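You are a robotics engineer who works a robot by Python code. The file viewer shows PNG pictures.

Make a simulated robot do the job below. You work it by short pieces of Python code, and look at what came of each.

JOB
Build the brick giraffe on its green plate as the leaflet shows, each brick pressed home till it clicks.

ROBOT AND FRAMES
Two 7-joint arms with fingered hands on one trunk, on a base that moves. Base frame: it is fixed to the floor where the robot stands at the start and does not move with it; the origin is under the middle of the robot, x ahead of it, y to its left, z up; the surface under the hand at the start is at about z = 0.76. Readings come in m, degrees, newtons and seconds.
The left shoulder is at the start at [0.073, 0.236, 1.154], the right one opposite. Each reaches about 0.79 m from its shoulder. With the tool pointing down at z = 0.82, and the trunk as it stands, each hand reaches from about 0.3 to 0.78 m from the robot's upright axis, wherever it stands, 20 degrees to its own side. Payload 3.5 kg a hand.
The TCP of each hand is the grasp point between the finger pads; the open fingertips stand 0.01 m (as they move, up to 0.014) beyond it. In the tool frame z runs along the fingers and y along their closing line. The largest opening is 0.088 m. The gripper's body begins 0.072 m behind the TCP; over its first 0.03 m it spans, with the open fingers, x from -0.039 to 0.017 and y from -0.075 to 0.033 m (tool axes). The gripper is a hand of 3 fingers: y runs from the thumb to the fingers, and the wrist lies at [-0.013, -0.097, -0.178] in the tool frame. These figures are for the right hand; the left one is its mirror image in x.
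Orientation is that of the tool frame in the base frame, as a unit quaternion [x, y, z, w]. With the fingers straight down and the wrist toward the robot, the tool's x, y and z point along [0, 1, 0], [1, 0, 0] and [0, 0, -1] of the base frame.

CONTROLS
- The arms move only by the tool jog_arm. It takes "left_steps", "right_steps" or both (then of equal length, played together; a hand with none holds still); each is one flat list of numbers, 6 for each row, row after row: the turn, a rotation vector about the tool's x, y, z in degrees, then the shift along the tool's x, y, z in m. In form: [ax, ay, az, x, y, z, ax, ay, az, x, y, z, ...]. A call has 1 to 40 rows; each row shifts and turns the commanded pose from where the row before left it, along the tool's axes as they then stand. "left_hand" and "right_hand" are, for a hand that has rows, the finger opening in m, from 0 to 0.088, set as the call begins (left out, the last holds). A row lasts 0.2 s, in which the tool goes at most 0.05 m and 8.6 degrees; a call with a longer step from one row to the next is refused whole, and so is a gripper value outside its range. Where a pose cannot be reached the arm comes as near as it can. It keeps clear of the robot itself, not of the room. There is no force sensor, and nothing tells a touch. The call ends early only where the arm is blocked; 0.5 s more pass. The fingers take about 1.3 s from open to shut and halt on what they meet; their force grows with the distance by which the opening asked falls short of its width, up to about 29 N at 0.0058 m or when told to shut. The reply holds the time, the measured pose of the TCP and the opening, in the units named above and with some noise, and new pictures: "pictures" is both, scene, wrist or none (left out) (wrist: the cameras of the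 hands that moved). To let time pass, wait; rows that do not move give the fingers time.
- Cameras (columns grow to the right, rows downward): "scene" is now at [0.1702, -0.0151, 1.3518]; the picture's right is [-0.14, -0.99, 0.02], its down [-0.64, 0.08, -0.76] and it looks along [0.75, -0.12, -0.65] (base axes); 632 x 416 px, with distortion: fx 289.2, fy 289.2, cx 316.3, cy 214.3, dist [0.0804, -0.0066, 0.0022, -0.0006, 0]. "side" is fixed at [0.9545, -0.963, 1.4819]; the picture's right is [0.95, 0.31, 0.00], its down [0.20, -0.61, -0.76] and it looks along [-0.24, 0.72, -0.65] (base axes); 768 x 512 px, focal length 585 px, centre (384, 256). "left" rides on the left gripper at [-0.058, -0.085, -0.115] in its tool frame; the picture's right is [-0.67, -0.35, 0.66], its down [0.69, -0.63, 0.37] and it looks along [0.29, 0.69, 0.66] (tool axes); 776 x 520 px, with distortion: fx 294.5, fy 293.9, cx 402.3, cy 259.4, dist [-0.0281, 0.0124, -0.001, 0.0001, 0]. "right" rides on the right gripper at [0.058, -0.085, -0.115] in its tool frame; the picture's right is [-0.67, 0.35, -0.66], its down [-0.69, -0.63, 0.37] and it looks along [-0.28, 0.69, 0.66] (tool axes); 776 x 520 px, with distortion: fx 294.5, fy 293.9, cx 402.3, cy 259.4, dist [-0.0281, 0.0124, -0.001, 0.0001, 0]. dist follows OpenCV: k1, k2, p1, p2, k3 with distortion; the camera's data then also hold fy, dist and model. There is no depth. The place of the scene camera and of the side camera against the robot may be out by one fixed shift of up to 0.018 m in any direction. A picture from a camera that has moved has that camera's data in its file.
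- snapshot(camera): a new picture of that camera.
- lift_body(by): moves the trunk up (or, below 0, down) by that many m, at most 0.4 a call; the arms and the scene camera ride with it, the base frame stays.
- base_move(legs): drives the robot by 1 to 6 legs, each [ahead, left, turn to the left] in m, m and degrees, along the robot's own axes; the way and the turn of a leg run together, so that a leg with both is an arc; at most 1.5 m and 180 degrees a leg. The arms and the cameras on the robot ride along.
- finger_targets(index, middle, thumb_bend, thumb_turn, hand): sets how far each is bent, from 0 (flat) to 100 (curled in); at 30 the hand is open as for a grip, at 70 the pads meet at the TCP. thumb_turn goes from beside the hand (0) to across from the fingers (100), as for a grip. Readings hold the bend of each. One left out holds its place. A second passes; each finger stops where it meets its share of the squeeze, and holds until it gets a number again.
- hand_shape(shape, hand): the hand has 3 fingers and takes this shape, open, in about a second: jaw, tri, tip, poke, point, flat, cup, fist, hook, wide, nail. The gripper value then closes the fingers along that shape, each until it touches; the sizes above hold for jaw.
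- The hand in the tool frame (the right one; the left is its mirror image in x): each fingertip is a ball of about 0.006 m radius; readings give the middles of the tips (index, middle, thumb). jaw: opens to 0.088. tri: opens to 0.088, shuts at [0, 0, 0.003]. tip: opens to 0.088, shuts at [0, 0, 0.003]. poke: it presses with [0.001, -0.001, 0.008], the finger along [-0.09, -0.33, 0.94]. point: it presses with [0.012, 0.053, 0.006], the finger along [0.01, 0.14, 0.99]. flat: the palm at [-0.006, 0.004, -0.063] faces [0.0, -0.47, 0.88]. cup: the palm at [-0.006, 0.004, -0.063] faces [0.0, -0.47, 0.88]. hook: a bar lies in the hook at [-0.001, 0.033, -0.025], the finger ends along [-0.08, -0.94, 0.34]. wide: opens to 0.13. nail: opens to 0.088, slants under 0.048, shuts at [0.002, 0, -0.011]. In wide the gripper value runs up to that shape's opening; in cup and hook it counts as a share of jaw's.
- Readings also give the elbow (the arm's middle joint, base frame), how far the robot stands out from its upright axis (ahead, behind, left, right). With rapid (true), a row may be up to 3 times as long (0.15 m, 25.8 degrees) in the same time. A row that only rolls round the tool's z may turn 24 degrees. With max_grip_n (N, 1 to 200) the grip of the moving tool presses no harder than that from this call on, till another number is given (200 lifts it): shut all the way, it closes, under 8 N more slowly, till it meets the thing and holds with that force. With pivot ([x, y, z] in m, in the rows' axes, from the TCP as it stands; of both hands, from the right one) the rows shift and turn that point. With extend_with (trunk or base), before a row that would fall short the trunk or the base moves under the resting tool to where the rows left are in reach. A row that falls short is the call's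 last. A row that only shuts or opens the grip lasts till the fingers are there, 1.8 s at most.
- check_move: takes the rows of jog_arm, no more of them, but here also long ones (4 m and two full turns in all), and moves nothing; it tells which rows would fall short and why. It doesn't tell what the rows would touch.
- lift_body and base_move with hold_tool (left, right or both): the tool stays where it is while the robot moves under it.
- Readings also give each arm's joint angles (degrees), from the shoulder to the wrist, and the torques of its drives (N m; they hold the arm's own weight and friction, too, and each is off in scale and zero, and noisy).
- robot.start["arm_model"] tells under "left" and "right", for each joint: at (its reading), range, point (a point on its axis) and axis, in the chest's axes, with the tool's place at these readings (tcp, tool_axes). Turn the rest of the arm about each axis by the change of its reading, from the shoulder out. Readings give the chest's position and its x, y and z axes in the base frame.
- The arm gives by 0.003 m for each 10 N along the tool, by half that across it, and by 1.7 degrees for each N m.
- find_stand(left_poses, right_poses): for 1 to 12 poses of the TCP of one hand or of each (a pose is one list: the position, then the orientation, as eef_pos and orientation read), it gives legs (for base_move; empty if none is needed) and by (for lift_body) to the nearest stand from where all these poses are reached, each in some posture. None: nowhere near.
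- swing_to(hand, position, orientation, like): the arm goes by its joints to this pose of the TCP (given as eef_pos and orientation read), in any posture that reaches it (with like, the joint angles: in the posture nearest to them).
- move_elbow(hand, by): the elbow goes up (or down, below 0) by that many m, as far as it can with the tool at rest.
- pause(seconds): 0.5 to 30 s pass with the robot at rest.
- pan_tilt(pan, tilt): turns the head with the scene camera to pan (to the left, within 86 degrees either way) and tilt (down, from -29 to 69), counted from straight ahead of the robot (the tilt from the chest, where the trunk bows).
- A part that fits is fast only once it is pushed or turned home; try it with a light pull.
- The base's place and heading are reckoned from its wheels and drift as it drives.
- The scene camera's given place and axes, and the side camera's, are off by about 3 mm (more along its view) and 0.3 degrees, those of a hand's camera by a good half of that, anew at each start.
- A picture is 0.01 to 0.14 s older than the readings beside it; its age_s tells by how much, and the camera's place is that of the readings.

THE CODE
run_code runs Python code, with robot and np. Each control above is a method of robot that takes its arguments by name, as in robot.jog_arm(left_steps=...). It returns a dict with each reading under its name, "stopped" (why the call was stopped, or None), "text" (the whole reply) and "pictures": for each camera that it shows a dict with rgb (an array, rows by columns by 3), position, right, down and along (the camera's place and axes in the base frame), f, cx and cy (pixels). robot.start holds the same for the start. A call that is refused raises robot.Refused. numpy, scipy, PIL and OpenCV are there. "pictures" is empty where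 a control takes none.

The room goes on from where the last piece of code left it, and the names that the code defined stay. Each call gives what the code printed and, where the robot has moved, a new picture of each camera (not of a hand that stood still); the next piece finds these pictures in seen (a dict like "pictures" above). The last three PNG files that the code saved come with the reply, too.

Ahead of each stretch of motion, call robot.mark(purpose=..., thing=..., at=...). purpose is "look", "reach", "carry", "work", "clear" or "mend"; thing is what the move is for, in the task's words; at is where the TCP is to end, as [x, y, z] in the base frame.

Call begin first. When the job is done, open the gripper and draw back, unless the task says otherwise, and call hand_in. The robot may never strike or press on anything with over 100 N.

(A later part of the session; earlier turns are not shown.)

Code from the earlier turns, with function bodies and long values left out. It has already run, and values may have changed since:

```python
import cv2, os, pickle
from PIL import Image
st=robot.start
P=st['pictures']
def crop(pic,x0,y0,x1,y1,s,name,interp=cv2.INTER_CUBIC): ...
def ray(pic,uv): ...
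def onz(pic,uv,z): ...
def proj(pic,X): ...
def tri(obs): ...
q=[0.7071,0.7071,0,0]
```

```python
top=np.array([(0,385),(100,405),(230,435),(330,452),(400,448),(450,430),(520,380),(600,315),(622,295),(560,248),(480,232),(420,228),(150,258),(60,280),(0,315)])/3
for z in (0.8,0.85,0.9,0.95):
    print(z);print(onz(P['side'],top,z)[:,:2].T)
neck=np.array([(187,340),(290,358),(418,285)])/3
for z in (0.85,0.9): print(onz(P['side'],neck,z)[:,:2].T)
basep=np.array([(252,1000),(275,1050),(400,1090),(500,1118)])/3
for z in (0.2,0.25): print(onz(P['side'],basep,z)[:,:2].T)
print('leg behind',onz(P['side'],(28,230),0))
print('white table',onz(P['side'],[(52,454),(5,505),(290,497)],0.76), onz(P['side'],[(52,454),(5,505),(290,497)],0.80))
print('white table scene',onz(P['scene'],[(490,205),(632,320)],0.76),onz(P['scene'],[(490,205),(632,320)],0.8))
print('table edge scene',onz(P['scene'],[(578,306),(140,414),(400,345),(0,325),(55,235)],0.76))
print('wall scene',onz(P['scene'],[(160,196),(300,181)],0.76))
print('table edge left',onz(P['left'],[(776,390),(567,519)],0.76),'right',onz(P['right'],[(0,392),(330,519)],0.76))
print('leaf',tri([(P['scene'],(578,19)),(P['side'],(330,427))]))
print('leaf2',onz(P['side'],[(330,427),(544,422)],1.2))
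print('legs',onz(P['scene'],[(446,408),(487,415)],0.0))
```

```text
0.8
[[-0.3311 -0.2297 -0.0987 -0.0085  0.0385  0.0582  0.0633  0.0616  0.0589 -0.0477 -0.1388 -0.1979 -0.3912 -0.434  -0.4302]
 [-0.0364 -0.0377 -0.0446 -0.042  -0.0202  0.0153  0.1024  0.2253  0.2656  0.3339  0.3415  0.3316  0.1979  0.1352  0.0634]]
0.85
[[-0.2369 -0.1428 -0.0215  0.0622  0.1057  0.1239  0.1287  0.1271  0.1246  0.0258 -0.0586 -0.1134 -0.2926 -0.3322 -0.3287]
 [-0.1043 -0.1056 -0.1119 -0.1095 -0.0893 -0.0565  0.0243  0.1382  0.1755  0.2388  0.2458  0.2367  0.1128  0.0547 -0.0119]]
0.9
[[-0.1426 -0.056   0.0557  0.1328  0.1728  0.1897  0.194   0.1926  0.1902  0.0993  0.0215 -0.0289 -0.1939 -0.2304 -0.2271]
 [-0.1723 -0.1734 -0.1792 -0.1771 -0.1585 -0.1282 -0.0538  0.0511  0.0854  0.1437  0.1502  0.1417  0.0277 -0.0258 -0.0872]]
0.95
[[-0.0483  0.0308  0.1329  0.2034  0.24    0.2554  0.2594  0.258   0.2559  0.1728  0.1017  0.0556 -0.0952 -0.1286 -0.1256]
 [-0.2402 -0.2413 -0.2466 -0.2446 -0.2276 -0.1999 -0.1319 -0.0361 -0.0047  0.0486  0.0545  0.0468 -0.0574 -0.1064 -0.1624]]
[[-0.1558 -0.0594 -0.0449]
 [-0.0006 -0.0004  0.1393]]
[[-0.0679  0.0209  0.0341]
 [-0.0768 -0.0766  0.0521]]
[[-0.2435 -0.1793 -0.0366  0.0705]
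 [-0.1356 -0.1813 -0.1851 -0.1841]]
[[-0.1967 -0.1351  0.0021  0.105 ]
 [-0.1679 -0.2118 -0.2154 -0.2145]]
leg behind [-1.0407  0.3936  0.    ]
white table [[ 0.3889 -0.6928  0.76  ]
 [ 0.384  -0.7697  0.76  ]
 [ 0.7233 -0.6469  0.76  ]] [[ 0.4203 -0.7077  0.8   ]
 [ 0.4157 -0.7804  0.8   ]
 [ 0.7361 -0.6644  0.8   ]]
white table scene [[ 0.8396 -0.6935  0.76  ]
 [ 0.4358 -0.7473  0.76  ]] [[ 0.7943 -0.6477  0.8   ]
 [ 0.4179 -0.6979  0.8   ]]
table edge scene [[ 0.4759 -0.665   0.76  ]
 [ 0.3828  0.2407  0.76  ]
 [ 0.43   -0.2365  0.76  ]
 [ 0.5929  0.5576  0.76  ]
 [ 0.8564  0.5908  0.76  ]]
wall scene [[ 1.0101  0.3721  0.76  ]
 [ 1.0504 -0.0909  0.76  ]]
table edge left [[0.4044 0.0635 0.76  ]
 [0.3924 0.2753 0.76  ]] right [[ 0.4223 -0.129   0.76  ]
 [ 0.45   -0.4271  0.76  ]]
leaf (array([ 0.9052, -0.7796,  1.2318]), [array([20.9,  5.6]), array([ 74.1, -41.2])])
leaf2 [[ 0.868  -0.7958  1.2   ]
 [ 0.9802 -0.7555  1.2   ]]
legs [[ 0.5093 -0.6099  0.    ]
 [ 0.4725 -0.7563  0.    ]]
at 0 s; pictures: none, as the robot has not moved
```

```python
from scipy.spatial.transform import Rotation as Rot
from scipy.spatial import cKDTree
from scipy.optimize import least_squares
print('rib feet',onz(P['side'],[(437,260),(409,361),(385,252),(315,345)],0.765))
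AM=st['arm_model']
def rotm(a,t):
    a=np.asarray(a,float);K=np.array([[0,-a[2],a[1]],[a[2],0,-a[0]],[-a[1],a[0],0]])
    return np.eye(3)+np.sin(t)*K+(1-np.cos(t))*K@K
def ortho(M):
    u,s,v=np.linalg.svd(M);return u@v
class Arm:
    def __init__(s,side):
        m=AM[side];s.q0=np.array(m['at']);s.rng=np.array(m['range']);s.pt=np.array(m['point'])
        s.ax=np.array(m['axis']);s.ax/=np.linalg.norm(s.ax,axis=1)[:,None]
        s.tcp=np.array(m['tcp']);s.R0=ortho(np.array(m['tool_axes']).T)
    def fk(s,q,C):
        R,p=C[0].copy(),C[1].copy();pts=[];axs=[]
        for i in range(7):
            pts.append(R@s.pt[i]+p);axs.append(R@s.ax[i])
            Ri=rotm(s.ax[i],np.radians(q[i]-s.q0[i]))
            p=p+R@(s.pt[i]-Ri@s.pt[i]);R=R@Ri
        return R@s.tcp+p,R@s.R0,np.array(pts),np.array(axs)
    def jac(s,q,C):
        p,R,pts,axs=s.fk(q,C)
        return p,R,pts,np.vstack([np.cross(axs,p-pts).T,axs.T])
    def ik(s,pos,Rt,C,q,it=60,margin=3):
        q=np.array(q,float)
        for k in range(it):
            p,R,pts,J=s.jac(q,C)
            e=np.r_[pos-p,0.2*Rot.from_matrix(Rt@R.T).as_rotvec()]
            if np.linalg.norm(e)<2e-5: break
            J=J.copy();J[3:]*=0.2
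            dq=np.degrees(J.T@np.linalg.solve(J@J.T+(1e-5+0.02*e@e)*np.eye(6),e))
            m=np.abs(dq).max()
            if m>20:dq*=20/m
            q=np.clip(q+dq,s.rng[:,0]+margin,s.rng[:,1]-margin)
        return q,np.linalg.norm(e)
LA=Arm('left');RA=Arm('right')
C0=(ortho(np.array(st['chest axes']).T),np.array(st['chest position']))
print(LA.fk(st['left_joint angles'],C0)[:2])
def Rz(d): return rotm([0,0,1],np.radians(d))
def chest(x,y,h,lift):
    return (Rz(h-0.1)@C0[0],Rz(h-0.1)@(C0[1]-np.array([-0.0026,0.0003,0]))+np.array([x,y,lift]))
def chest_of(r): return (ortho(np.array(r['chest axes']).T),np.array(r['chest position']))
def tool(yaw,tx=0,ty=0):
    R=Rz(yaw)@np.array([[0,1,0],[1,0,0],[0,0,-1.]])
    return R@rotm([0,1,0],np.radians(ty))@rotm([1,0,0],np.radians(tx))
def quad(a,b,c,d,n=45):
    u,v=np.meshgrid(np.linspace(0,1,n),np.linspace(0,1,n));u=u.reshape(-1,1);v=v.reshape(-1,1)
    a,b,c,d=map(np.array,(a,b,c,d))
    return (1-v)*((1-u)*a+u*b)+v*((1-u)*d+u*c)
TL=np.array([0.754,-0.062,1.03]);TR=np.array([0.786,-0.487,1.03]);BL=np.array([0.603,-0.070,0.76]);BR=np.array([0.635,-0.492,0.76])
FL=np.array([0.794,-0.052,0.763]);FR=np.array([0.825,-0.473,0.763])
def rib(f):
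    t=TL+(TR-TL)*f;b=BL+(BR-BL)*f;e=FL+(FR-FL)*f-[0.012,0,0]
    return quad(b,e,t,t,30)
LEAF=np.vstack([quad(TL,TR,BR,BL,70),quad(BL,BR,FR,FL),rib(0.16),rib(0.82)])
leafT=cKDTree(LEAF)
def wall_d(X): return ((1.042-0.108*X[:,1])-X[:,0])*0.994
def spheres(arm,q,C,side='left'):
    p,R,pts,axs=arm.fk(q,C)
    S=[];sh,el,wr=pts[1],pts[3],pts[5]
    for t in np.linspace(0,1,9):S.append([*(sh+(el-sh)*t),0.05])
    for t in np.linspace(0,1,10):S.append([*(el+(wr-el)*t),0.045-0.005*t])
    m=-1 if side=='left' else 1
    for v,r in [((-0.013,-0.097,-0.178),0.045),((-0.013,-0.078,-0.152),0.038),((-0.013,-0.055,-0.12),0.037),((-0.011,-0.03,-0.095),0.03),((-0.008,0.0,-0.08),0.028),((-0.002,0.03,-0.055),0.022),((-0.002,0.04,-0.025),0.018),((0,-0.04,-0.06),0.018),((0,-0.04,-0.03),0.014),((0.058,-0.085,-0.115),0.026)]:
        S.append([*(p+R@(np.array(v)*[m,1,1])),r])
    return np.array(S)
def clear(arm,q,C,side='left'):
    S=spheres(arm,q,C,side)
    dl=(leafT.query(S[:,:3])[0]-S[:,3]).min()
    dw=(wall_d(S[:,:3])-S[:,3]).min()
    return dl,dw
def swivels(arm,pos,R,C,n=12,seed=0,q0=None):
    rs=np.random.RandomState(seed);out=[]
    for k in range(n):
        qi=rs.uniform(arm.rng[:,0],arm.rng[:,1]) if q0 is None else np.clip(q0+rs.randn(7)*35,arm.rng[:,0],arm.rng[:,1])
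        q,e=arm.ik(pos,R,C,qi)
        if e<1e-3: out.append(q)
    return out
import time;t=time.time()
C=chest(0.215,0.25,-83.7,0)
for q in swivels(LA,np.array([0.947,0,0.78]),tool(7),C,20):
    print(np.round(q),LA.fk(q,C)[2][3],np.round(clear(LA,q,C),3))
print(time.time()-t,LA.fk(q,C)[2][1])
```

```text
rib feet [[ 0.7885 -0.1403  0.765 ]
 [ 0.8067 -0.3892  0.765 ]
 [ 0.6884 -0.1486  0.765 ]
 [ 0.6541 -0.405   0.765 ]]
(array([0.4944, 0.1846, 1.0399]), array([[-0.0018,  1.    ,  0.0018],
       [ 1.    ,  0.0018,  0.0005],
       [ 0.0005,  0.0018, -1.    ]]))
[  -3.   78.  -11.   80. -161.   79. -104.] [0.7533 0.2451 1.0746] [0.085 0.036]
[  86.   90. -144.   81. -127.   39.  -61.] [0.7459 0.1199 1.1979] [0.075 0.036]
[ 45.  16.  88.  82. 117.  76. 169.] [0.5655 0.0317 0.9254] [0.038 0.037]
[ 11.  34.  42.  81.  24. -99.  81.] [0.6437 0.1944 0.9046] [0.085 0.036]
[  24.   95.  -60.   82. -141.   60.  -82.] [0.7621 0.1963 1.1495] [0.085 0.036]
[ 49.  17.  93.  82. -25. -73.  27.] [0.5631 0.0164 0.9371] [0.031 0.036]
[ 59.  18. 106.  82. -35. -63.  15.] [ 0.5629 -0.0172  0.9727] [0.015 0.036]
[ 27.  21.  65.  82.   2. -91.  56.] [0.5937 0.1144 0.892 ] [0.075 0.036]
[  -3.   78.  -11.   80. -161.   79. -104.] [0.7533 0.2451 1.0746] [0.085 0.036]
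[  86.   90. -144.   81. -127.   39.  -61.] [0.7459 0.1199 1.1979] [0.075 0.036]
[  18.   27.   52.   82.  135.   97. -169.] [0.6187 0.1593 0.8927] [0.085 0.036]
[  -3.   78.  -11.   80. -161.   79. -104.] [0.7533 0.2451 1.0746] [0.085 0.036]
[  18.   27.   52.   82.  135.   97. -169.] [0.6187 0.1593 0.8927] [0.085 0.036]
[ 86.  38. 144.  81. 106.  25. 143.] [ 0.6166 -0.0536  1.1174] [-0.003  0.036]
[ 77.  29. 130.  82. 106.  39. 151.] [ 0.5881 -0.0558  1.0633] [-0.003  0.036]
[ 29.  21.  67.  82.  -0. -90.  54.] [0.5903 0.1071 0.8931] [0.072 0.036]
[   2.   47.   26.   81.  161.   98. -142.] [0.6888 0.2388 0.9468] [0.085 0.036]
4.865602016448975 [0.4599 0.2219 1.1439]
at 0 s; pictures: none, as the robot has not moved
```

```python
def edge_x(y): return 0.409-0.108*y
def hand_spheres(p,R,m=-1):
    return np.array([[*(p+R@(np.array(v)*[m,1,1])),r] for v,r in [((-0.013,-0.097,-0.178),0.045),((-0.013,-0.078,-0.152),0.038),((-0.013,-0.055,-0.12),0.037),((-0.011,-0.03,-0.095),0.03),((-0.008,0.0,-0.08),0.028),((-0.002,0.03,-0.055),0.022),((0,-0.04,-0.06),0.018),((0.058,-0.085,-0.115),0.026)]])
def sd(S):
    return np.minimum(leafT.query(S[...,:3])[0]-S[...,3],wall_d(S.reshape(-1,4)[:,:3]).reshape(S.shape[:-1])+0.02-S[...,3])
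def quick(p,R,sh,L1=0.30,L2=0.286):
    H=hand_spheres(p,R);dh=sd(H).min();w=H[0,:3]
    d=np.linalg.norm(w-sh)
    if d>0.578 or dh<0: return None
    u=(w-sh)/d;a=(d*d+L1*L1-L2*L2)/(2*d);r=np.sqrt(L1*L1-a*a)
    e1=np.array([0,0,1.])-u*u[2];e1/=np.linalg.norm(e1);e2=np.cross(u,e1)
    an=np.radians(np.arange(-120,121,15))
    E=sh+u*a+r*(np.cos(an)[:,None]*e1+np.sin(an)[:,None]*e2)
    t=np.linspace(0,1,8)[None,:,None]
    U=np.concatenate([sh+(E[:,None]-sh)*t,np.full((len(an),8,1),0.048)],2)
    F=np.concatenate([E[:,None]+(w-E[:,None])*t,np.full((len(an),8,1),0.04)],2)
    c=np.minimum(sd(np.concatenate([U,F],1)).min(1),dh)
    bend=np.degrees(np.arccos(np.clip(((w-E)/L2)@(R@[0,0.6,0.8]),-1,1)))
    c[bend>112]=-1
    i=c.argmax();return c[i],np.degrees(an[i]),bend[i],d
def search(p,yaws,txs,tys,shs,top=6):
    res=[]
    for yaw in yaws:
        for tx in txs:
            for ty in tys:
                R=tool(yaw,tx,ty)
                if sd(hand_spheres(p,R)).min()<0: continue
                best=None
                for sh in shs:
                    o=quick(p,R,sh)
                    if o and (best is None or o[0]>best[0][0]): best=(o,sh)
                if best: res.append((best[0][0],yaw,tx,ty,np.round(best[0][1:],2),best[1]))
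    res.sort(key=lambda r:-r[0])
    for r in res[:top]:print(r)
shs=[np.array([edge_x(y)+0.04,y,z]) for y in np.arange(-0.55,0.1,0.08) for z in (1.0,1.1,1.2,1.28,1.37)]
t=time.time()
print('slope');search(np.array([0.872,-0.342,0.772]),[0,180],[-15,0,15],[-30,-15,0,15,30],shs,10)
print('slope any');search(np.array([0.872,-0.342,0.772]),[-120,-90,-60,-30,30,60,90,120],[0],[-30,-15,0,15,30],shs)
print('horn');search(np.array([0.94,-0.376,0.772]),[-90,-60,-30,0,30,60,90],[-15,0,15],[-30,-15,0,15,30],shs,10)
print(time.time()-t)
crop(P['side'],435,325,515,390,12,'a.png')
```

```text
slope
(np.float64(0.047293460569421374), 180, 0, 0, array([ 0.  , 77.83,  0.51]), array([ 0.4998, -0.47  ,  1.1   ]))
(np.float64(0.04644171439174936), 180, 0, 15, array([15.  , 84.82,  0.52]), array([ 0.4998, -0.47  ,  1.1   ]))
(np.float64(0.04229810009253077), 180, 0, 30, array([ 0.  , 84.99,  0.52]), array([ 0.4825, -0.31  ,  1.1   ]))
(np.float64(0.03940997757423224), 180, -15, -30, array([ 60.  , 100.29,   0.53]), array([ 0.5084, -0.55  ,  1.    ]))
(np.float64(0.03796953299215171), 180, -15, -15, array([ 75.  , 107.83,   0.53]), array([ 0.5084, -0.55  ,  1.    ]))
(np.float64(0.03634511245589031), 180, 0, -15, array([60.  , 85.06,  0.49]), array([ 0.5084, -0.55  ,  1.    ]))
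(np.float64(0.034071809203743385), 180, 15, 0, array([90.  , 96.11,  0.46]), array([ 0.5084, -0.55  ,  1.    ]))
(np.float64(0.03329817375639153), 180, 15, 15, array([ 0.  , 67.96,  0.5 ]), array([ 0.5084, -0.55  ,  1.1   ]))
(np.float64(0.02954634964247791), 180, 15, 30, array([ 0.  , 73.67,  0.5 ]), array([ 0.4998, -0.47  ,  1.1   ]))
(np.float64(0.029378311231847365), 180, 15, -15, array([60.  , 67.54,  0.44]), array([ 0.5084, -0.55  ,  1.    ]))
slope any
(np.float64(0.08020942698152939), 90, 0, 30, array([90.  , 71.06,  0.46]), array([ 0.5084, -0.55  ,  1.    ]))
(np.float64(0.06112106553740446), 120, 0, 15, array([75.  , 74.59,  0.47]), array([ 0.5084, -0.55  ,  1.    ]))
(np.float64(0.05885052034019806), 90, 0, 15, array([90.  , 60.06,  0.42]), array([ 0.5084, -0.55  ,  1.    ]))
(np.float64(0.05602761750823798), 120, 0, 30, array([90.  , 95.82,  0.51]), array([ 0.5084, -0.55  ,  1.    ]))
(np.float64(0.05467623539070423), 60, 0, 30, array([60.  , 30.31,  0.4 ]), array([ 0.5084, -0.55  ,  1.    ]))
(np.float64(0.05435429949698541), 120, 0, 0, array([75.  , 58.73,  0.42]), array([ 0.5084, -0.55  ,  1.    ]))
horn
(np.float64(0.10387885865877383), 60, -15, 30, array([60.  , 28.94,  0.43]), array([ 0.5084, -0.55  ,  1.    ]))
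(np.float64(0.0989455697894662), 60, 0, 30, array([75.  , 48.6 ,  0.46]), array([ 0.5084, -0.55  ,  1.    ]))
(np.float64(0.09282542506339928), 60, 0, 15, array([120.  ,  70.78,   0.42]), array([ 0.5084, -0.55  ,  1.    ]))
(np.float64(0.09177011742408742), 30, 15, 30, array([90.  , 54.14,  0.44]), array([ 0.5084, -0.55  ,  1.    ]))
(np.float64(0.09010959323575406), 90, -15, 0, array([60.  , 35.74,  0.43]), array([ 0.5084, -0.55  ,  1.    ]))
(np.float64(0.08812359715150103), 60, -15, 15, array([75.  , 21.72,  0.39]), array([ 0.5084, -0.55  ,  1.    ]))
(np.float64(0.08746787275114443), 30, 0, 30, array([120.  ,  60.03,   0.4 ]), array([ 0.5084, -0.55  ,  1.    ]))
(np.float64(0.08722527199999999), 90, 0, 0, array([90.  , 56.22,  0.43]), array([ 0.5084, -0.55  ,  1.    ]))
(np.float64(0.08507840004104555), 60, 15, 15, array([105.  ,  76.02,   0.46]), array([ 0.5084, -0.55  ,  1.    ]))
(np.float64(0.08205013872101577), 90, -15, -15, array([60.  , 19.88,  0.39]), array([ 0.5084, -0.55  ,  1.    ]))
61.50610876083374
at 0 s; pictures: a.png
```

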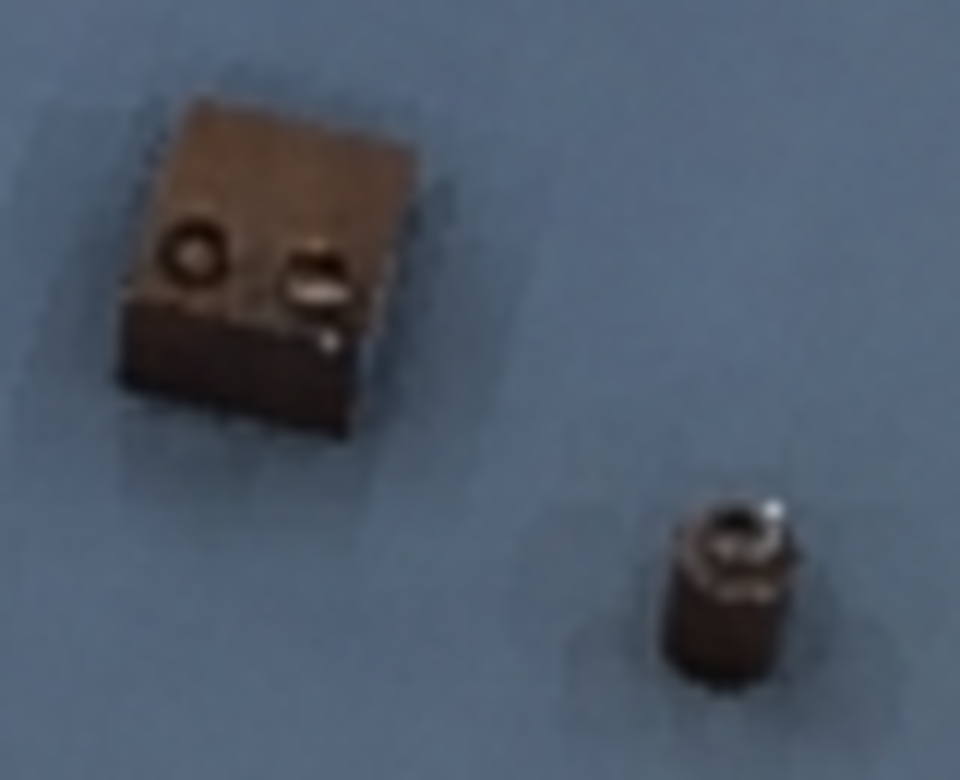

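```python
robot.mark(purpose="look",thing="free room to the right of the robot",at=[0.499,0.184,1.037])
r=robot.pan_tilt(pan=-70,tilt=30)
print(r['text'])
print({k:v for k,v in r['pictures']['scene'].items() if k!='rgb'})
print(onz(P['side'],[(192.5,404.5),(215.5,405),(211,423),(187,422.5)],0.779))
```

```text
clock: 1.7
left_eef_pos: [0.4987, 0.1841, 1.0371]
left_orientation: [0.707, 0.707, 0.0, 0.0]
left_grip_width: 0.0874
left_shape: jaw
left_bend: [30.0, 30.0, 30.0, 97.0]
left_fingertips: [[-0.0058, 0.0494, 0.0018], [0.0088, 0.0506, 0.0028], [-0.0001, -0.0506, 0.0015]]
left_joint angles: [73.2, 65.6, -45.5, 122.4, 96.2, -110.4, 103.3]
left_joint torques: [12.65, 4.41, 4.32, -1.19, -0.24, 0.01, 0.18]
left_elbow: [0.2858, 0.4509, 1.1445]
right_eef_pos: [0.5225, -0.2574, 1.0068]
right_orientation: [0.707, 0.708, 0.0, 0.0]
right_grip_width: 0.0876
right_shape: jaw
right_bend: [30.0, 30.0, 30.0, 97.0]
right_fingertips: [[0.0045, 0.0486, 0.0019], [-0.0091, 0.05, 0.0025], [0.0, -0.0502, 0.0013]]
right_joint angles: [82.7, 81.8, -68.5, 118.3, -137.1, 78.5, -138.9]
right_joint torques: [9.96, 4.8, 6.05, -1.15, -0.24, -0.22, -0.03]
right_elbow: [0.2353, -0.4856, 1.2014]
trunk travel left (down, up): [-0.225, 0.23]
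robot x, y, heading: [-0.0026, 0.0003, 0.1]
stands out: [0.586, 0.23, 0.519, 0.557]
chest position: [0.0152, 0.0001, 1.1483]
chest axes: [[0.9897, 0.0, -0.1429], [0.0, 1.0, 0.0003], [0.1429, -0.0003, 0.9897]]
head pan, tilt: [-69.9, 29.9]
{'position': array([ 0.1042, -0.1001,  1.3656]), 'right': array([-0.9297, -0.3429,  0.1342]), 'down': array([-0.2931,  0.4688, -0.8332]), 'along': array([ 0.2229, -0.814 , -0.5364]), 'f': 289.2, 'cx': 316.3, 'cy': 214.3, 'fy': 289.2, 'dist': array([ 0.0804, -0.0066,  0.0022, -0.0006,  0.    ]), 'model': 'radial', 'age_s': 0.125}
[[ 0.538  -0.5734  0.779 ]
 [ 0.5697 -0.5639  0.779 ]
 [ 0.5792 -0.592   0.779 ]
 [ 0.5471 -0.6017  0.779 ]]
at 2 s; pictures: scene, side
```

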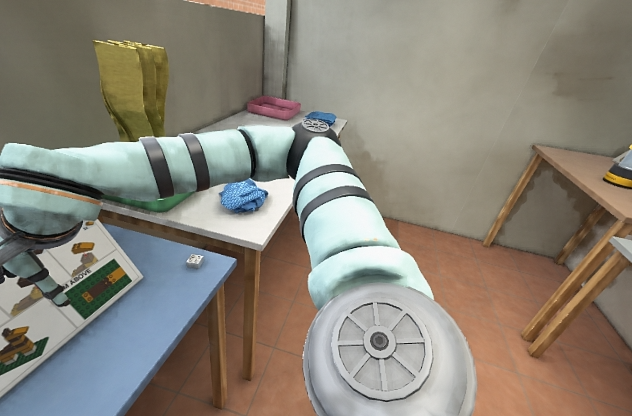

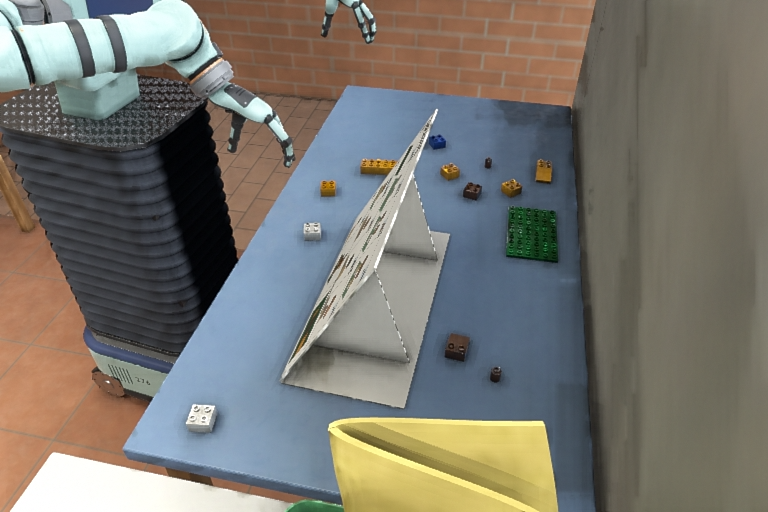

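```python
S1=seen['scene']
print('right tables',onz(S1,[(533,355),(487,246)],0),onz(S1,[(610,238),(532,146)],0.76))
print('white corner',tri([(S1,(262,249)),(P['side'],(52,454))]),onz(S1,[(248,379),(220,408)],0))
print('blue corner',onz(S1,(237,260),0.76))
print('white2',tri([(S1,(195,259)),(P['scene'],(525,272)),(P['right'],(454,471))]))
def rect(pic,TLp=TL,TRp=TR,BLp=BL,W=1260,H=900):
    u,v=np.meshgrid(np.linspace(-0.03,1.03,W),np.linspace(-0.03,1.03,H))
    X=TLp+u.reshape(-1,1)*(TRp-TLp)+v.reshape(-1,1)*(BLp-TLp)
    uv=proj(pic,X).astype(np.float32)
    return cv2.remap(pic['rgb'],uv[:,0].reshape(H,W),uv[:,1].reshape(H,W),cv2.INTER_CUBIC)
Image.fromarray(rect(S1)).save('a.png')
Image.fromarray(rect(P['right'])).save('b.png')
```

```text
right tables [[-0.8443 -1.496   0.    ]
 [-0.7511 -2.4981  0.    ]] [[-0.7757 -1.5213  0.76  ]
 [-0.8064 -2.9224  0.76  ]]
white corner (array([ 0.4166, -0.7038,  0.7927]), [array([ 0.7, -0.3]), array([ 2. , -0.3])]) [[ 0.4686 -0.7341  0.    ]
 [ 0.5108 -0.5955  0.    ]]
blue corner [ 0.4743 -0.6577  0.76  ]
white2 (array([ 0.5679, -0.599 ,  0.7694]), [array([0.7, 0.4]), array([-2.9,  0.5]), array([4. , 1.3])])
at 2 s; pictures: a.png, b.png
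```

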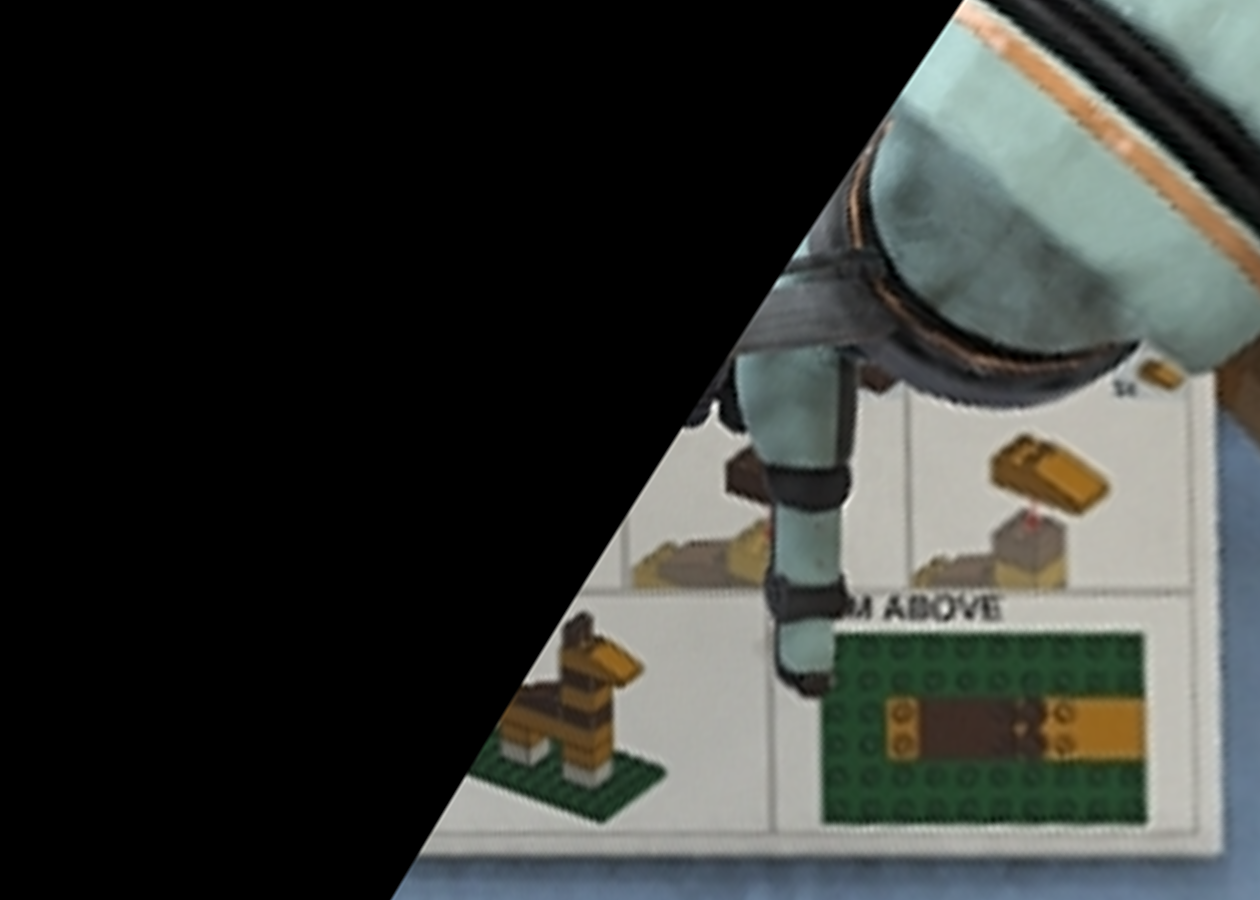

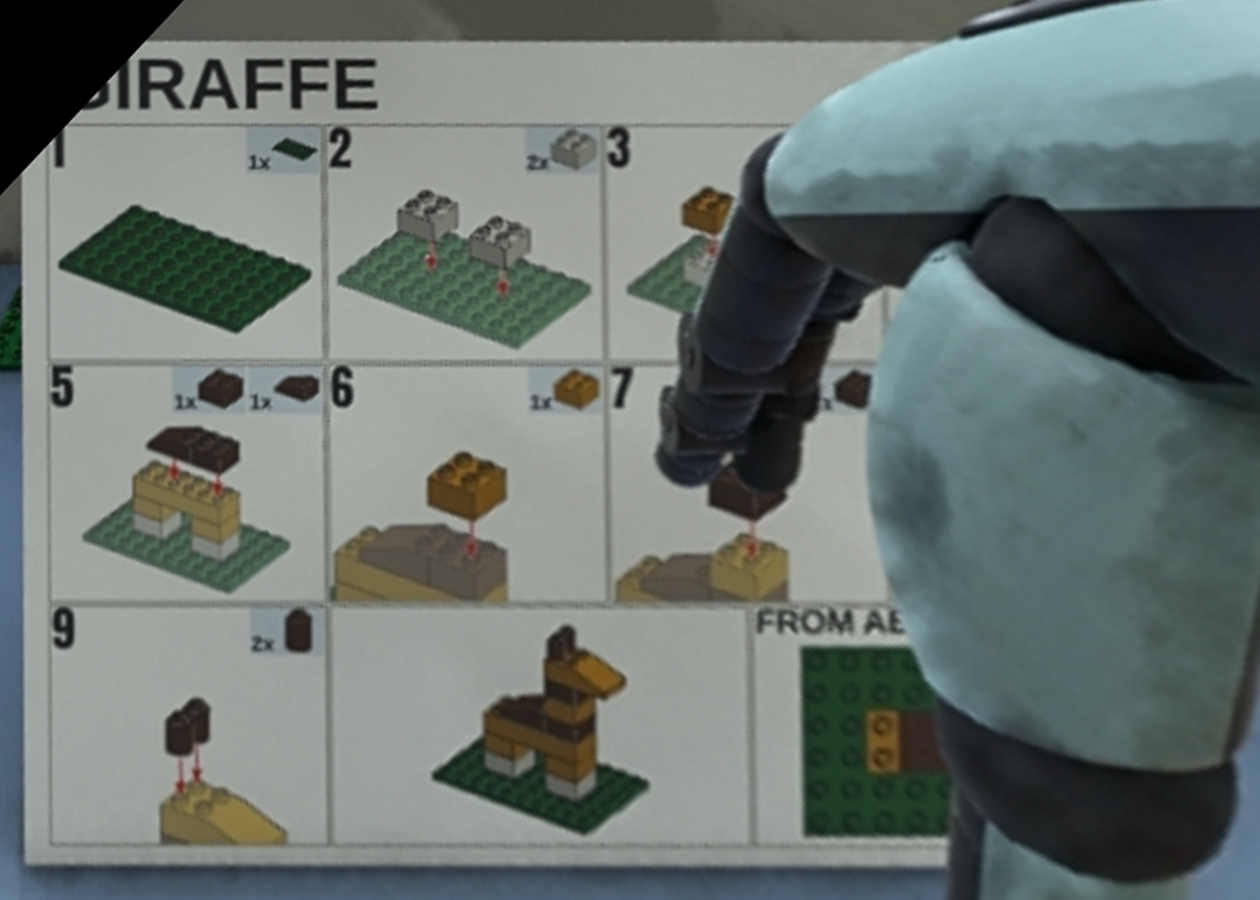

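```python
robot.mark(purpose="reach",thing="white 2x2 brick",at=[0.35,-0.585,1.037])
r=robot.base_move(legs=[[0.175,0,-84]])
print(r['text'])
last=r
```

```text
clock: 6.0
left_eef_pos: [0.3601, -0.58, 1.0368]
left_orientation: [0.998, 0.059, 0.0, -0.001]
left_grip_width: 0.0874
left_shape: jaw
left_bend: [30.0, 30.0, 30.0, 97.0]
left_fingertips: [[-0.0058, 0.0494, 0.0018], [0.0088, 0.0506, 0.0028], [-0.0001, -0.0506, 0.0015]]
left_joint angles: [73.2, 65.6, -45.5, 122.4, 96.1, -110.4, 103.3]
left_joint torques: [12.56, 4.29, 4.27, -1.02, -0.24, 0.0, 0.21]
left_elbow: [0.6003, -0.3375, 1.1436]
right_eef_pos: [-0.0729, -0.6537, 1.0053]
right_orientation: [0.998, 0.058, 0.0, 0.0]
right_grip_width: 0.0877
right_shape: jaw
right_bend: [30.0, 30.0, 30.0, 97.0]
right_fingertips: [[0.0045, 0.0486, 0.0019], [-0.0091, 0.05, 0.0025], [0.0, -0.0502, 0.0013]]
right_joint angles: [82.7, 81.8, -68.5, 118.3, -137.0, 78.5, -138.9]
right_joint torques: [10.08, 4.88, 6.12, -0.99, -0.26, -0.18, -0.02]
right_elbow: [-0.3369, -0.397, 1.2024]
trunk travel left (down, up): [-0.225, 0.23]
robot x, y, heading: [0.1182, -0.1019, -83.2]
stands out: [0.586, 0.261, 0.519, 0.557]
chest position: [0.1214, -0.1233, 1.1471]
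chest axes: [[0.1157, -0.9829, -0.1431], [0.9932, 0.1168, 0.0003], [0.0164, -0.1422, 0.9897]]
head pan, tilt: [-70.0, 29.9]
at 6 s; pictures: scene, right, left, side
```

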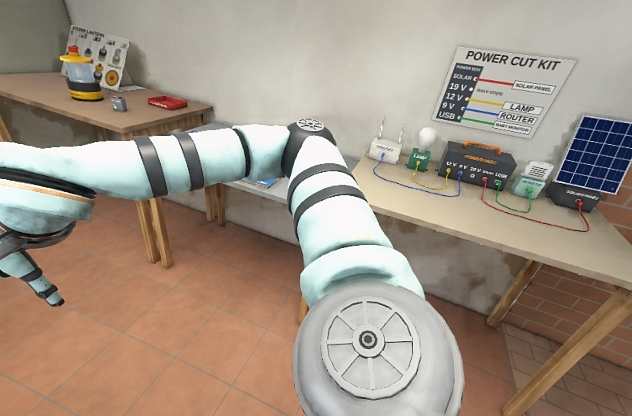

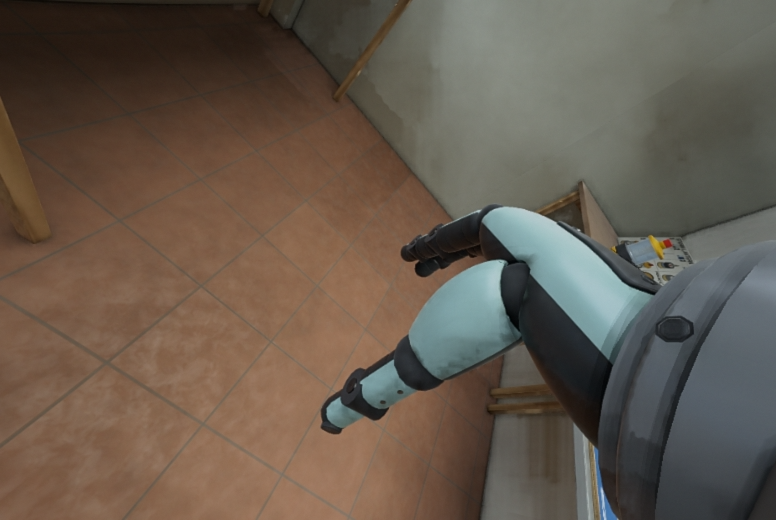

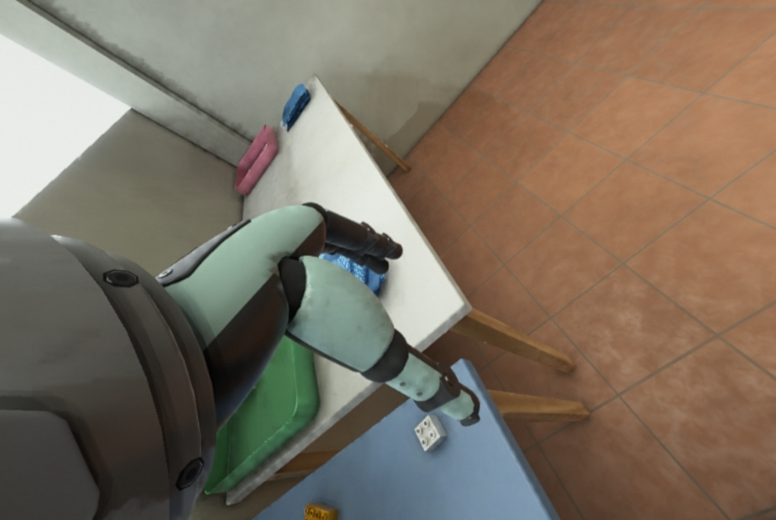

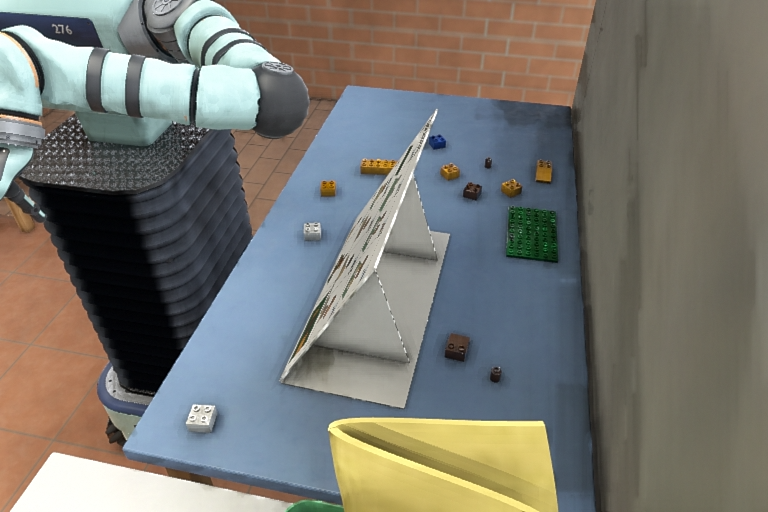

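```python
from scipy.spatial.transform import Slerp
from scipy.interpolate import CubicSpline, PchipInterpolator
print(last['left_orientation'],last['left_eef_pos'])
L1=seen['left']
print('white2',onz(L1,(428,433),0.781),'yellow?',onz(L1,(320,511),0.78))
def pose(r=None):
    r=r or last
    return np.array(r['left_eef_pos'],float),Rot.from_quat(r['left_orientation']).as_matrix()
def ypr(R):
    M=R@np.array([[0,1,0],[1,0,0],[0,0,-1.]]).T
    return Rot.from_matrix(M).as_euler('ZYX',degrees=True)
def plan(wps,start=None,vmax=0.04,wmax=7.5,ease=True,nmin=1):
    p0,R0=start or pose()
    ps=[p0]+[np.array(w[0],float) for w in wps];Rs=[R0]+[w[1] for w in wps]
    seg=[max(np.linalg.norm(ps[i+1]-ps[i])/vmax,np.degrees(Rot.from_matrix(Rs[i].T@Rs[i+1]).magnitude())/wmax,1e-3) for i in range(len(wps))]
    T=np.r_[0,np.cumsum(seg)]
    f=PchipInterpolator(T,np.array(ps)) if len(wps)>1 else (lambda t:ps[0]+np.outer(t/T[-1],ps[1]-ps[0]))
    sl=Slerp(T,Rot.from_matrix(np.array(Rs)))
    tt=np.linspace(0,T[-1],600);pp=f(tt);rr=sl(tt)
    ds=np.maximum(np.linalg.norm(np.diff(pp,axis=0),axis=1)/vmax,np.degrees((rr[:-1].inv()*rr[1:]).magnitude())/wmax)
    s=np.r_[0,np.cumsum(ds+1e-9)]
    n=max(nmin,int(np.ceil(s[-1]+(1.1 if ease and s[-1]>1.2 else 0))))
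    w=np.ones(n)
    if ease and n>=3: w[0]=0.55;w[-1]=0.35
    u=np.r_[0,np.cumsum(w)]/w.sum()*s[-1]
    t=np.clip(np.interp(u,s,tt),0,T[-1]);pp=f(t);RR=sl(t).as_matrix()
    rows=[]
    for i in range(n):
        rows.append(np.r_[np.degrees(Rot.from_matrix(RR[i].T@RR[i+1]).as_rotvec()),RR[i].T@(pp[i+1]-pp[i])])
    return np.array(rows),pp,RR
def simulate(pp,RR,r=None,q=None,C=None,show=True,off=np.zeros(3)):
    r=r or last
    q=np.array(r['left_joint angles']) if q is None else q
    C=C or chest_of(r);out=[]
    for p,R in zip(pp,RR):
        q,e=LA.ik(p,R,C,q);c=clear(LA,q,(C[0],C[1]+off));out.append(q)
        if show:print(np.round(p,3),np.round(q),'e%.4f'%e,'elb',np.round(LA.fk(q,C)[2][3],2),'clr',np.round(c,3))
    return out
def flat(rows): return [float(x) for x in np.array(rows).ravel()]
def brief(r):
    p,R=pose(r)
    print('t',r['clock'],'stop',r['stopped'],'p',p,'ypr',np.round(ypr(R),2),'w',r['left_grip_width'],'\n q',r['left_joint angles'],'elb',r['left_elbow'],'\n tq',r['left_joint torques'],'tips',r['left_fingertips'],'\n base',r['robot x, y, heading'],'chest',r['chest position'])
LOG=[]
def jog(rows,hand=None,pictures='wrist',quiet=False,**k):
    global last
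    a=dict(left_steps=flat(rows),pictures=pictures,**k)
    if hand is not None:a['left_hand']=float(hand)
    r=robot.jog_arm(**a);last=r;LOG.append(r)
    if not quiet:brief(r)
    return r
tgt=np.array([0.556,-0.587,0.85])
rows,pp,RR=plan([(tgt,tool(17))])
simulate(pp[::3],RR[::3])
print(robot.check_move(left_steps=flat(rows))['text'])
```

```text
[0.998, 0.059, 0.0, -0.001] [0.3601, -0.58, 1.0368]
white2 [ 0.5549 -0.5843  0.781 ] yellow? [ 0.8048 -0.5553  0.78  ]
[ 0.36  -0.58   1.037] [  73.   65.  -46.  122.   96. -110.  103.] e0.0000 elb [ 0.6  -0.34  1.14] clr [0.158 0.426]
[ 0.396 -0.581  1.003] [  72.   67.  -52.  121.   93. -116.  123.] e0.0000 elb [ 0.6  -0.33  1.14] clr [0.153 0.42 ]
[ 0.438 -0.583  0.962] [  72.   67.  -60.  117.   94. -124.  145.] e0.0000 elb [ 0.6  -0.33  1.14] clr [0.151 0.42 ]
[ 0.481 -0.584  0.922] [  72.   65.  -66.  108.   98. -129.  164.] e0.0000 elb [ 0.6  -0.34  1.13] clr [0.151 0.425]
[ 0.523 -0.586  0.882] [  94.   63. -104.   96.  105. -106.  169.] e0.0152 elb [ 0.57 -0.37  1.2 ] clr [0.147 0.456]
[ 0.556 -0.587  0.85 ] [ 109.   50. -138.   82.  121.  -81.  169.] e0.0019 elb [ 0.51 -0.41  1.23] clr [0.106 0.489]
every row is in reach
left fingertips at the last pose, as now bent (base frame): [[0.604, -0.576, 0.85], [0.601, -0.562, 0.849], [0.508, -0.6, 0.851]]
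at 6 s; pictures: scene, side
```

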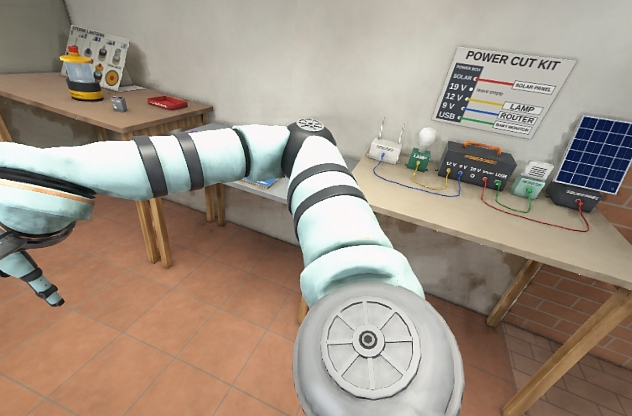

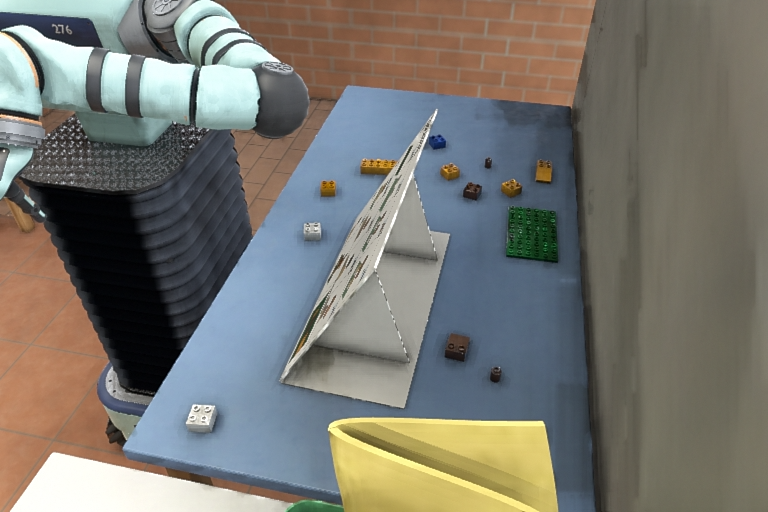

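```python
def wrap(q): return (np.array(q)+180)%360-180
def ik_free(arm,pos,Rt,C,q,it=80):
    q=np.array(q,float)
    for k in range(it):
        p,R,pts,J=arm.jac(q,C)
        e=np.r_[pos-p,0.2*Rot.from_matrix(Rt@R.T).as_rotvec()]
        if np.linalg.norm(e)<5e-5: break
        J=J.copy();J[3:]*=0.2
        dq=np.degrees(J.T@np.linalg.solve(J@J.T+(1e-6+0.02*e@e)*np.eye(6),e))
        m=np.abs(dq).max()
        if m>20:dq*=20/m
        q=q+dq
    return wrap(q),np.linalg.norm(e)
def swivel(q,C,arm=LA):
    pts=arm.fk(q,C)[2];sh,el,w=pts[1],pts[3],pts[5]
    u=(w-sh)/np.linalg.norm(w-sh);e1=np.array([0,0,1.])-u*u[2];e1/=np.linalg.norm(e1);e2=np.cross(e1,u)
    return np.degrees(np.arctan2((el-sh)@e2,(el-sh)@e1))
def margin(q,arm=LA): return np.minimum(q-arm.rng[:,0],arm.rng[:,1]-q).min()
def family(pos,R,C,branch=-1,arm=LA,step=9,n=45):
    rs=np.random.RandomState(1);q=None
    for k in range(40):
        qi=np.array([rs.uniform(0,90),rs.uniform(40,90),rs.uniform(-90,0),90,rs.uniform(-180,180),branch*80,rs.uniform(-180,180)])
        qq,e=ik_free(arm,pos,R,C,qi,40)
        if e<1e-3 and np.sign(qq[5])==branch and qq[3]>0 and -23<qq[1]<147 and -90<qq[0]<170: q=qq;break
    if q is None: return []
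    out=[q]
    for sg in (1,-1):
        qq=q.copy();nv=None
        for i in range(n):
            J=arm.jac(qq,C)[3];v=np.linalg.svd(J)[2][-1]
            if nv is None: v=v*sg*np.sign(v[2])
            elif v@nv<0: v=-v
            nv=v;qq,e=ik_free(arm,pos,R,C,qq+v*step)
            if e>1e-3 or np.sign(qq[5])!=branch: break
            out.append(qq)
    out=[(swivel(q,C),q) for q in out if margin(q,arm)>0]
    out.sort(key=lambda a:a[0]);return out
def showfam(pos,R,C,branches=(-1,1),every=15,off=np.zeros(3)):
    for b in branches:
        f=family(np.array(pos),R,C,b);ls=-999
        print(' branch',b,len(f))
        for i,(s,q) in enumerate(f):
            if s-ls>=every or i==len(f)-1:
                ls=s;print('   sw%5.0f'%s,np.round(q),'m%3.0f'%margin(q),np.round(LA.fk(q,C)[2][3],2),np.round(clear(LA,q,(C[0],C[1]+off)),3))
Cn=chest_of(last)
print('now',swivel(np.array(last['left_joint angles']),Cn))
for yaw in (17,-73):
    print('white2',yaw);showfam([0.556,-0.585,0.775],tool(yaw),Cn,(-1,))
CP=chest(0.165,0.2,-83.9,0)
print('plate');showfam([0.947,0,0.78],tool(7),CP)
print('plate high');showfam([0.947,-0.03,0.93],tool(7),CP)
```

```text
now 100.15853259310174
white2 17
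 branch -1 57
   sw -179 [  41.    6.   17.   74.    9. -132.  133.] m 29 [ 0.4  -0.32  0.9 ] [0.079 0.489]
   sw -161 [  45.   -4.   32.   74.  -14. -119.  117.] m 19 [ 0.35 -0.34  0.91] [0.079 0.489]
   sw -143 [  52.  -12.   50.   74.  -36. -105.  105.] m 11 [ 0.31 -0.35  0.93] [0.079 0.489]
   sw -125 [ 62. -17.  70.  75. -56. -90.  95.] m  6 [ 0.28 -0.38  0.97] [0.079 0.489]
   sw -107 [ 75. -19.  93.  75. -76. -75.  90.] m  4 [ 0.26 -0.4   1.01] [0.079 0.489]
   sw  -88 [ 87. -16. 115.  75. -97. -62.  89.] m  7 [ 0.26 -0.42  1.06] [0.079 0.489]
   sw  -70 [  97.  -10.  135.   74. -121.  -50.   94.] m 12 [ 0.28 -0.44  1.1 ] [0.079 0.489]
   sw   24 [ 100.   41. -143.   74.  120.  -71.  168.] m  4 [ 0.49 -0.43  1.18] [0.079 0.489]
   sw  140 [  41.   30.  -18.   74.   63. -149.  170.] m  2 [ 0.5  -0.32  0.94] [0.079 0.489]
   sw  155 [  39.   21.   -5.   73.   45. -147.  158.] m 14 [ 0.47 -0.32  0.92] [0.079 0.489]
   sw  173 [  40.   11.    9.   74.   21. -138.  141.] m 26 [ 0.42 -0.32  0.91] [0.079 0.489]
   sw  177 [  40.    8.   13.   74.   15. -135.  137.] m 29 [ 0.41 -0.32  0.9 ] [0.079 0.489]
white2 -73
 branch -1 73
   sw -179 [ 25.   7.  27.  96.  33. -92.  18.] m 30 [ 0.42 -0.25  0.86] [0.101 0.506]
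   sw -163 [ 31.  -3.  40.  97.  25. -93.   5.] m 20 [ 0.37 -0.28  0.87] [0.101 0.506]
   sw -145 [ 41. -12.  56.  97.  17. -91. -10.] m 11 [ 0.32 -0.31  0.9 ] [0.101 0.506]
   sw -130 [ 53. -17.  74.  98.   9. -87. -24.] m  6 [ 0.29 -0.35  0.93] [0.101 0.506]
   sw -113 [ 67. -19.  93.  98.   1. -82. -39.] m  4 [ 0.27 -0.38  0.98] [0.101 0.506]
   sw  -96 [ 82. -15. 114.  97.  -7. -74. -55.] m  8 [ 0.27 -0.41  1.03] [0.101 0.506]
   sw  -78 [ 94.  -8. 133.  97. -13. -66. -72.] m 14 [ 0.29 -0.44  1.09] [0.101 0.506]
   sw  -61 [102.   2. 147.  97. -18. -57. -88.] m  0 [ 0.32 -0.45  1.14] [0.101 0.506]
   sw   27 [ 101.   63. -145.   97.   19.  -29.  144.] m  2 [ 0.57 -0.36  1.21] [0.101 0.453]
   sw   46 [  87.   72. -121.   97.   35.  -35.  115.] m 26 [ 0.61 -0.32  1.17] [0.101 0.411]
   sw   63 [ 65.  76. -90.  98.  45. -43.  96.] m 46 [ 0.64 -0.28  1.13] [0.101 0.384]
   sw   83 [ 42.  72. -57.  97.  51. -54.  80.] m 47 [ 0.64 -0.24  1.07] [0.08  0.377]
   sw  103 [ 27.  61. -32.  97.  52. -65.  67.] m 47 [ 0.62 -0.22  1.  ] [0.062 0.391]
   sw  122 [ 21.  48. -15.  96.  50. -74.  56.] m 48 [ 0.59 -0.21  0.95] [0.065 0.425]
   sw  143 [ 19.  33.   1.  96.  46. -83.  43.] m 48 [ 0.53 -0.21  0.9 ] [0.089 0.479]
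   sw  160 [ 20.  21.  12.  96.  41. -88.  32.] m 44 [ 0.48 -0.22  0.88] [0.101 0.506]
   sw  178 [ 24.   8.  25.  96.  34. -92.  20.] m 31 [ 0.42 -0.24  0.86] [0.101 0.506]
plate
 branch -1 57
   sw -180 [ 21.  30.  67.  74.   8. -87.  53.] m 53 [0.58 0.1  0.91] [0.068 0.036]
   sw -161 [ 32.  27.  81.  74.  -5. -81.  39.] m 50 [0.57 0.05 0.91] [0.046 0.036]
   sw -142 [ 43.  26.  94.  74. -18. -73.  25.] m 49 [0.56 0.   0.94] [0.025 0.036]
   sw -123 [ 53.  28. 108.  74. -30. -63.  11.] m 39 [ 0.56 -0.04  0.97] [0.007 0.036]
   sw -105 [ 63.  33. 121.  74. -42. -52.  -2.] m 26 [ 0.57 -0.06  1.02] [-0.005  0.036]
   sw  -86 [ 72.  40. 133.  73. -52. -40. -14.] m 14 [ 0.59 -0.07  1.06] [-0.01   0.036]
   sw  -67 [ 80.  48. 146.  73. -63. -28. -27.] m  1 [ 0.61 -0.07  1.11] [-0.008  0.036]
   sw   14 [  78.   92. -144.   73.   77.  -27.  127.] m  3 [0.7  0.09 1.19] [0.061 0.036]
   sw   29 [  48.   98. -101.   74.   75.  -38.  122.] m 46 [0.71 0.13 1.17] [0.073 0.036]
   sw   47 [  6.  94. -45.  73.  73. -51. 117.] m 53 [0.71 0.17 1.14] [0.083 0.036]
   sw   65 [ -9.  85. -16.  72.  68. -61. 112.] m 57 [0.71 0.2  1.11] [0.085 0.036]
   sw   85 [-11.  74.   3.  72.  61. -72. 105.] m 55 [0.7  0.22 1.06] [0.085 0.036]
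   sw  100 [ -9.  65.  14.  72.  54. -79.  99.] m 57 [0.68 0.22 1.02] [0.085 0.036]
   sw  116 [ -6.  56.  24.  72.  47. -84.  92.] m 60 [0.66 0.22 0.99] [0.085 0.036]
   sw  131 [ -1.  49.  34.  73.  39. -88.  85.] m 65 [0.64 0.2  0.96] [0.085 0.036]
   sw  153 [  8.  39.  48.  73.  26. -90.  71.] m 62 [0.62 0.16 0.92] [0.085 0.036]
   sw  174 [ 18.  32.  62.  74.  13. -88.  57.] m 55 [0.59 0.12 0.91] [0.073 0.036]
 branch 1 45
   sw -158 [ 34.  26.  82.  74. 128.  80. 171.] m  1 [0.57 0.04 0.92] [0.043 0.036]
   sw -143 [ 42.  26.  94.  74. 122.  73. 165.] m  7 [0.56 0.   0.94] [0.026 0.036]
   sw -128 [ 51.  28. 105.  74. 117.  66. 159.] m 13 [ 0.56 -0.03  0.96] [0.01  0.036]
   sw -112 [ 59.  31. 116.  74. 113.  57. 153.] m 19 [ 0.57 -0.05  1.  ] [-0.001  0.036]
   sw  -97 [ 67.  36. 126.  73. 109.  47. 148.] m 21 [ 0.58 -0.07  1.03] [-0.008  0.036]
   sw  -82 [ 74.  42. 137.  73. 106.  37. 143.] m 10 [ 0.6  -0.07  1.07] [-0.011  0.036]
   sw  -66 [ 80.  49. 147.  73. 103.  27. 138.] m  0 [ 0.61 -0.07  1.11] [-0.008  0.036]
   sw   14 [  78.   93. -143.   73. -117.   28.  -67.] m  4 [0.7  0.09 1.19] [0.062 0.036]
   sw   29 [  48.   98. -101.   74. -124.   38.  -77.] m 40 [0.71 0.13 1.17] [0.073 0.036]
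   sw   46 [   7.   94.  -46.   73. -133.   50.  -89.] m 31 [0.71 0.17 1.14] [0.082 0.036]
   sw   62 [  -7.   87.  -19.   72. -143.   60.  -99.] m 21 [0.71 0.2  1.11] [0.085 0.036]
   sw   79 [ -11.   77.   -3.   72. -155.   69. -110.] m  9 [0.7  0.22 1.08] [0.085 0.036]
   sw  143 [   4.   43.   42.   73.  159.   90. -155.] m  5 [0.63 0.18 0.93] [0.085 0.036]
   sw  165 [  14.   34.   56.   73.  146.   90. -169.] m  3 [0.6  0.14 0.91] [0.08  0.036]
plate high
 branch -1 33
   sw  -16 [-54. 147. -29.  77. 162. -19.  64.] m  0 [0.63 0.03 1.28] [0.082 0.04 ]
   sw   -0 [-46. 138. -23.  78. 129. -26.  89.] m  9 [0.65 0.07 1.29] [0.082 0.04 ]
   sw   16 [-36. 129. -19.  78. 112. -37. 101.] m 18 [0.67 0.11 1.28] [0.082 0.04 ]
   sw   33 [-20. 119. -22.  79. 101. -50. 106.] m 28 [0.68 0.15 1.27] [0.082 0.04 ]
   sw   48 [ 54. 113. -84.  83.  92. -60. 108.] m 34 [0.7  0.17 1.24] [0.082 0.04 ]
   sw   57 [ 120.  115. -144.   81.   86.  -65.  108.] m  3 [0.7  0.18 1.23] [0.082 0.04 ]
 branch 1 34
   sw  -16 [ -54.  146.  -29.   77.  -28.   19. -125.] m  1 [0.63 0.03 1.28] [0.082 0.04 ]
   sw    0 [ -45.  138.  -23.   78.  -64.   26. -104.] m  9 [0.65 0.07 1.29] [0.082 0.04 ]
   sw   20 [-33. 127. -19.  79. -92.  40. -98.] m 20 [0.67 0.12 1.28] [0.082 0.04 ]
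   sw   37 [ -11.  117.  -27.   80. -109.   53. -101.] m 30 [0.69 0.16 1.26] [0.082 0.04 ]
   sw   52 [  88.  114. -116.   82. -125.   62. -105.] m 31 [0.7  0.18 1.24] [0.082 0.04 ]
   sw   58 [ 122.  116. -146.   81. -130.   65. -108.] m  1 [0.7  0.18 1.23] [0.082 0.04 ]
at 6 s; pictures: none, as the robot has not moved
```

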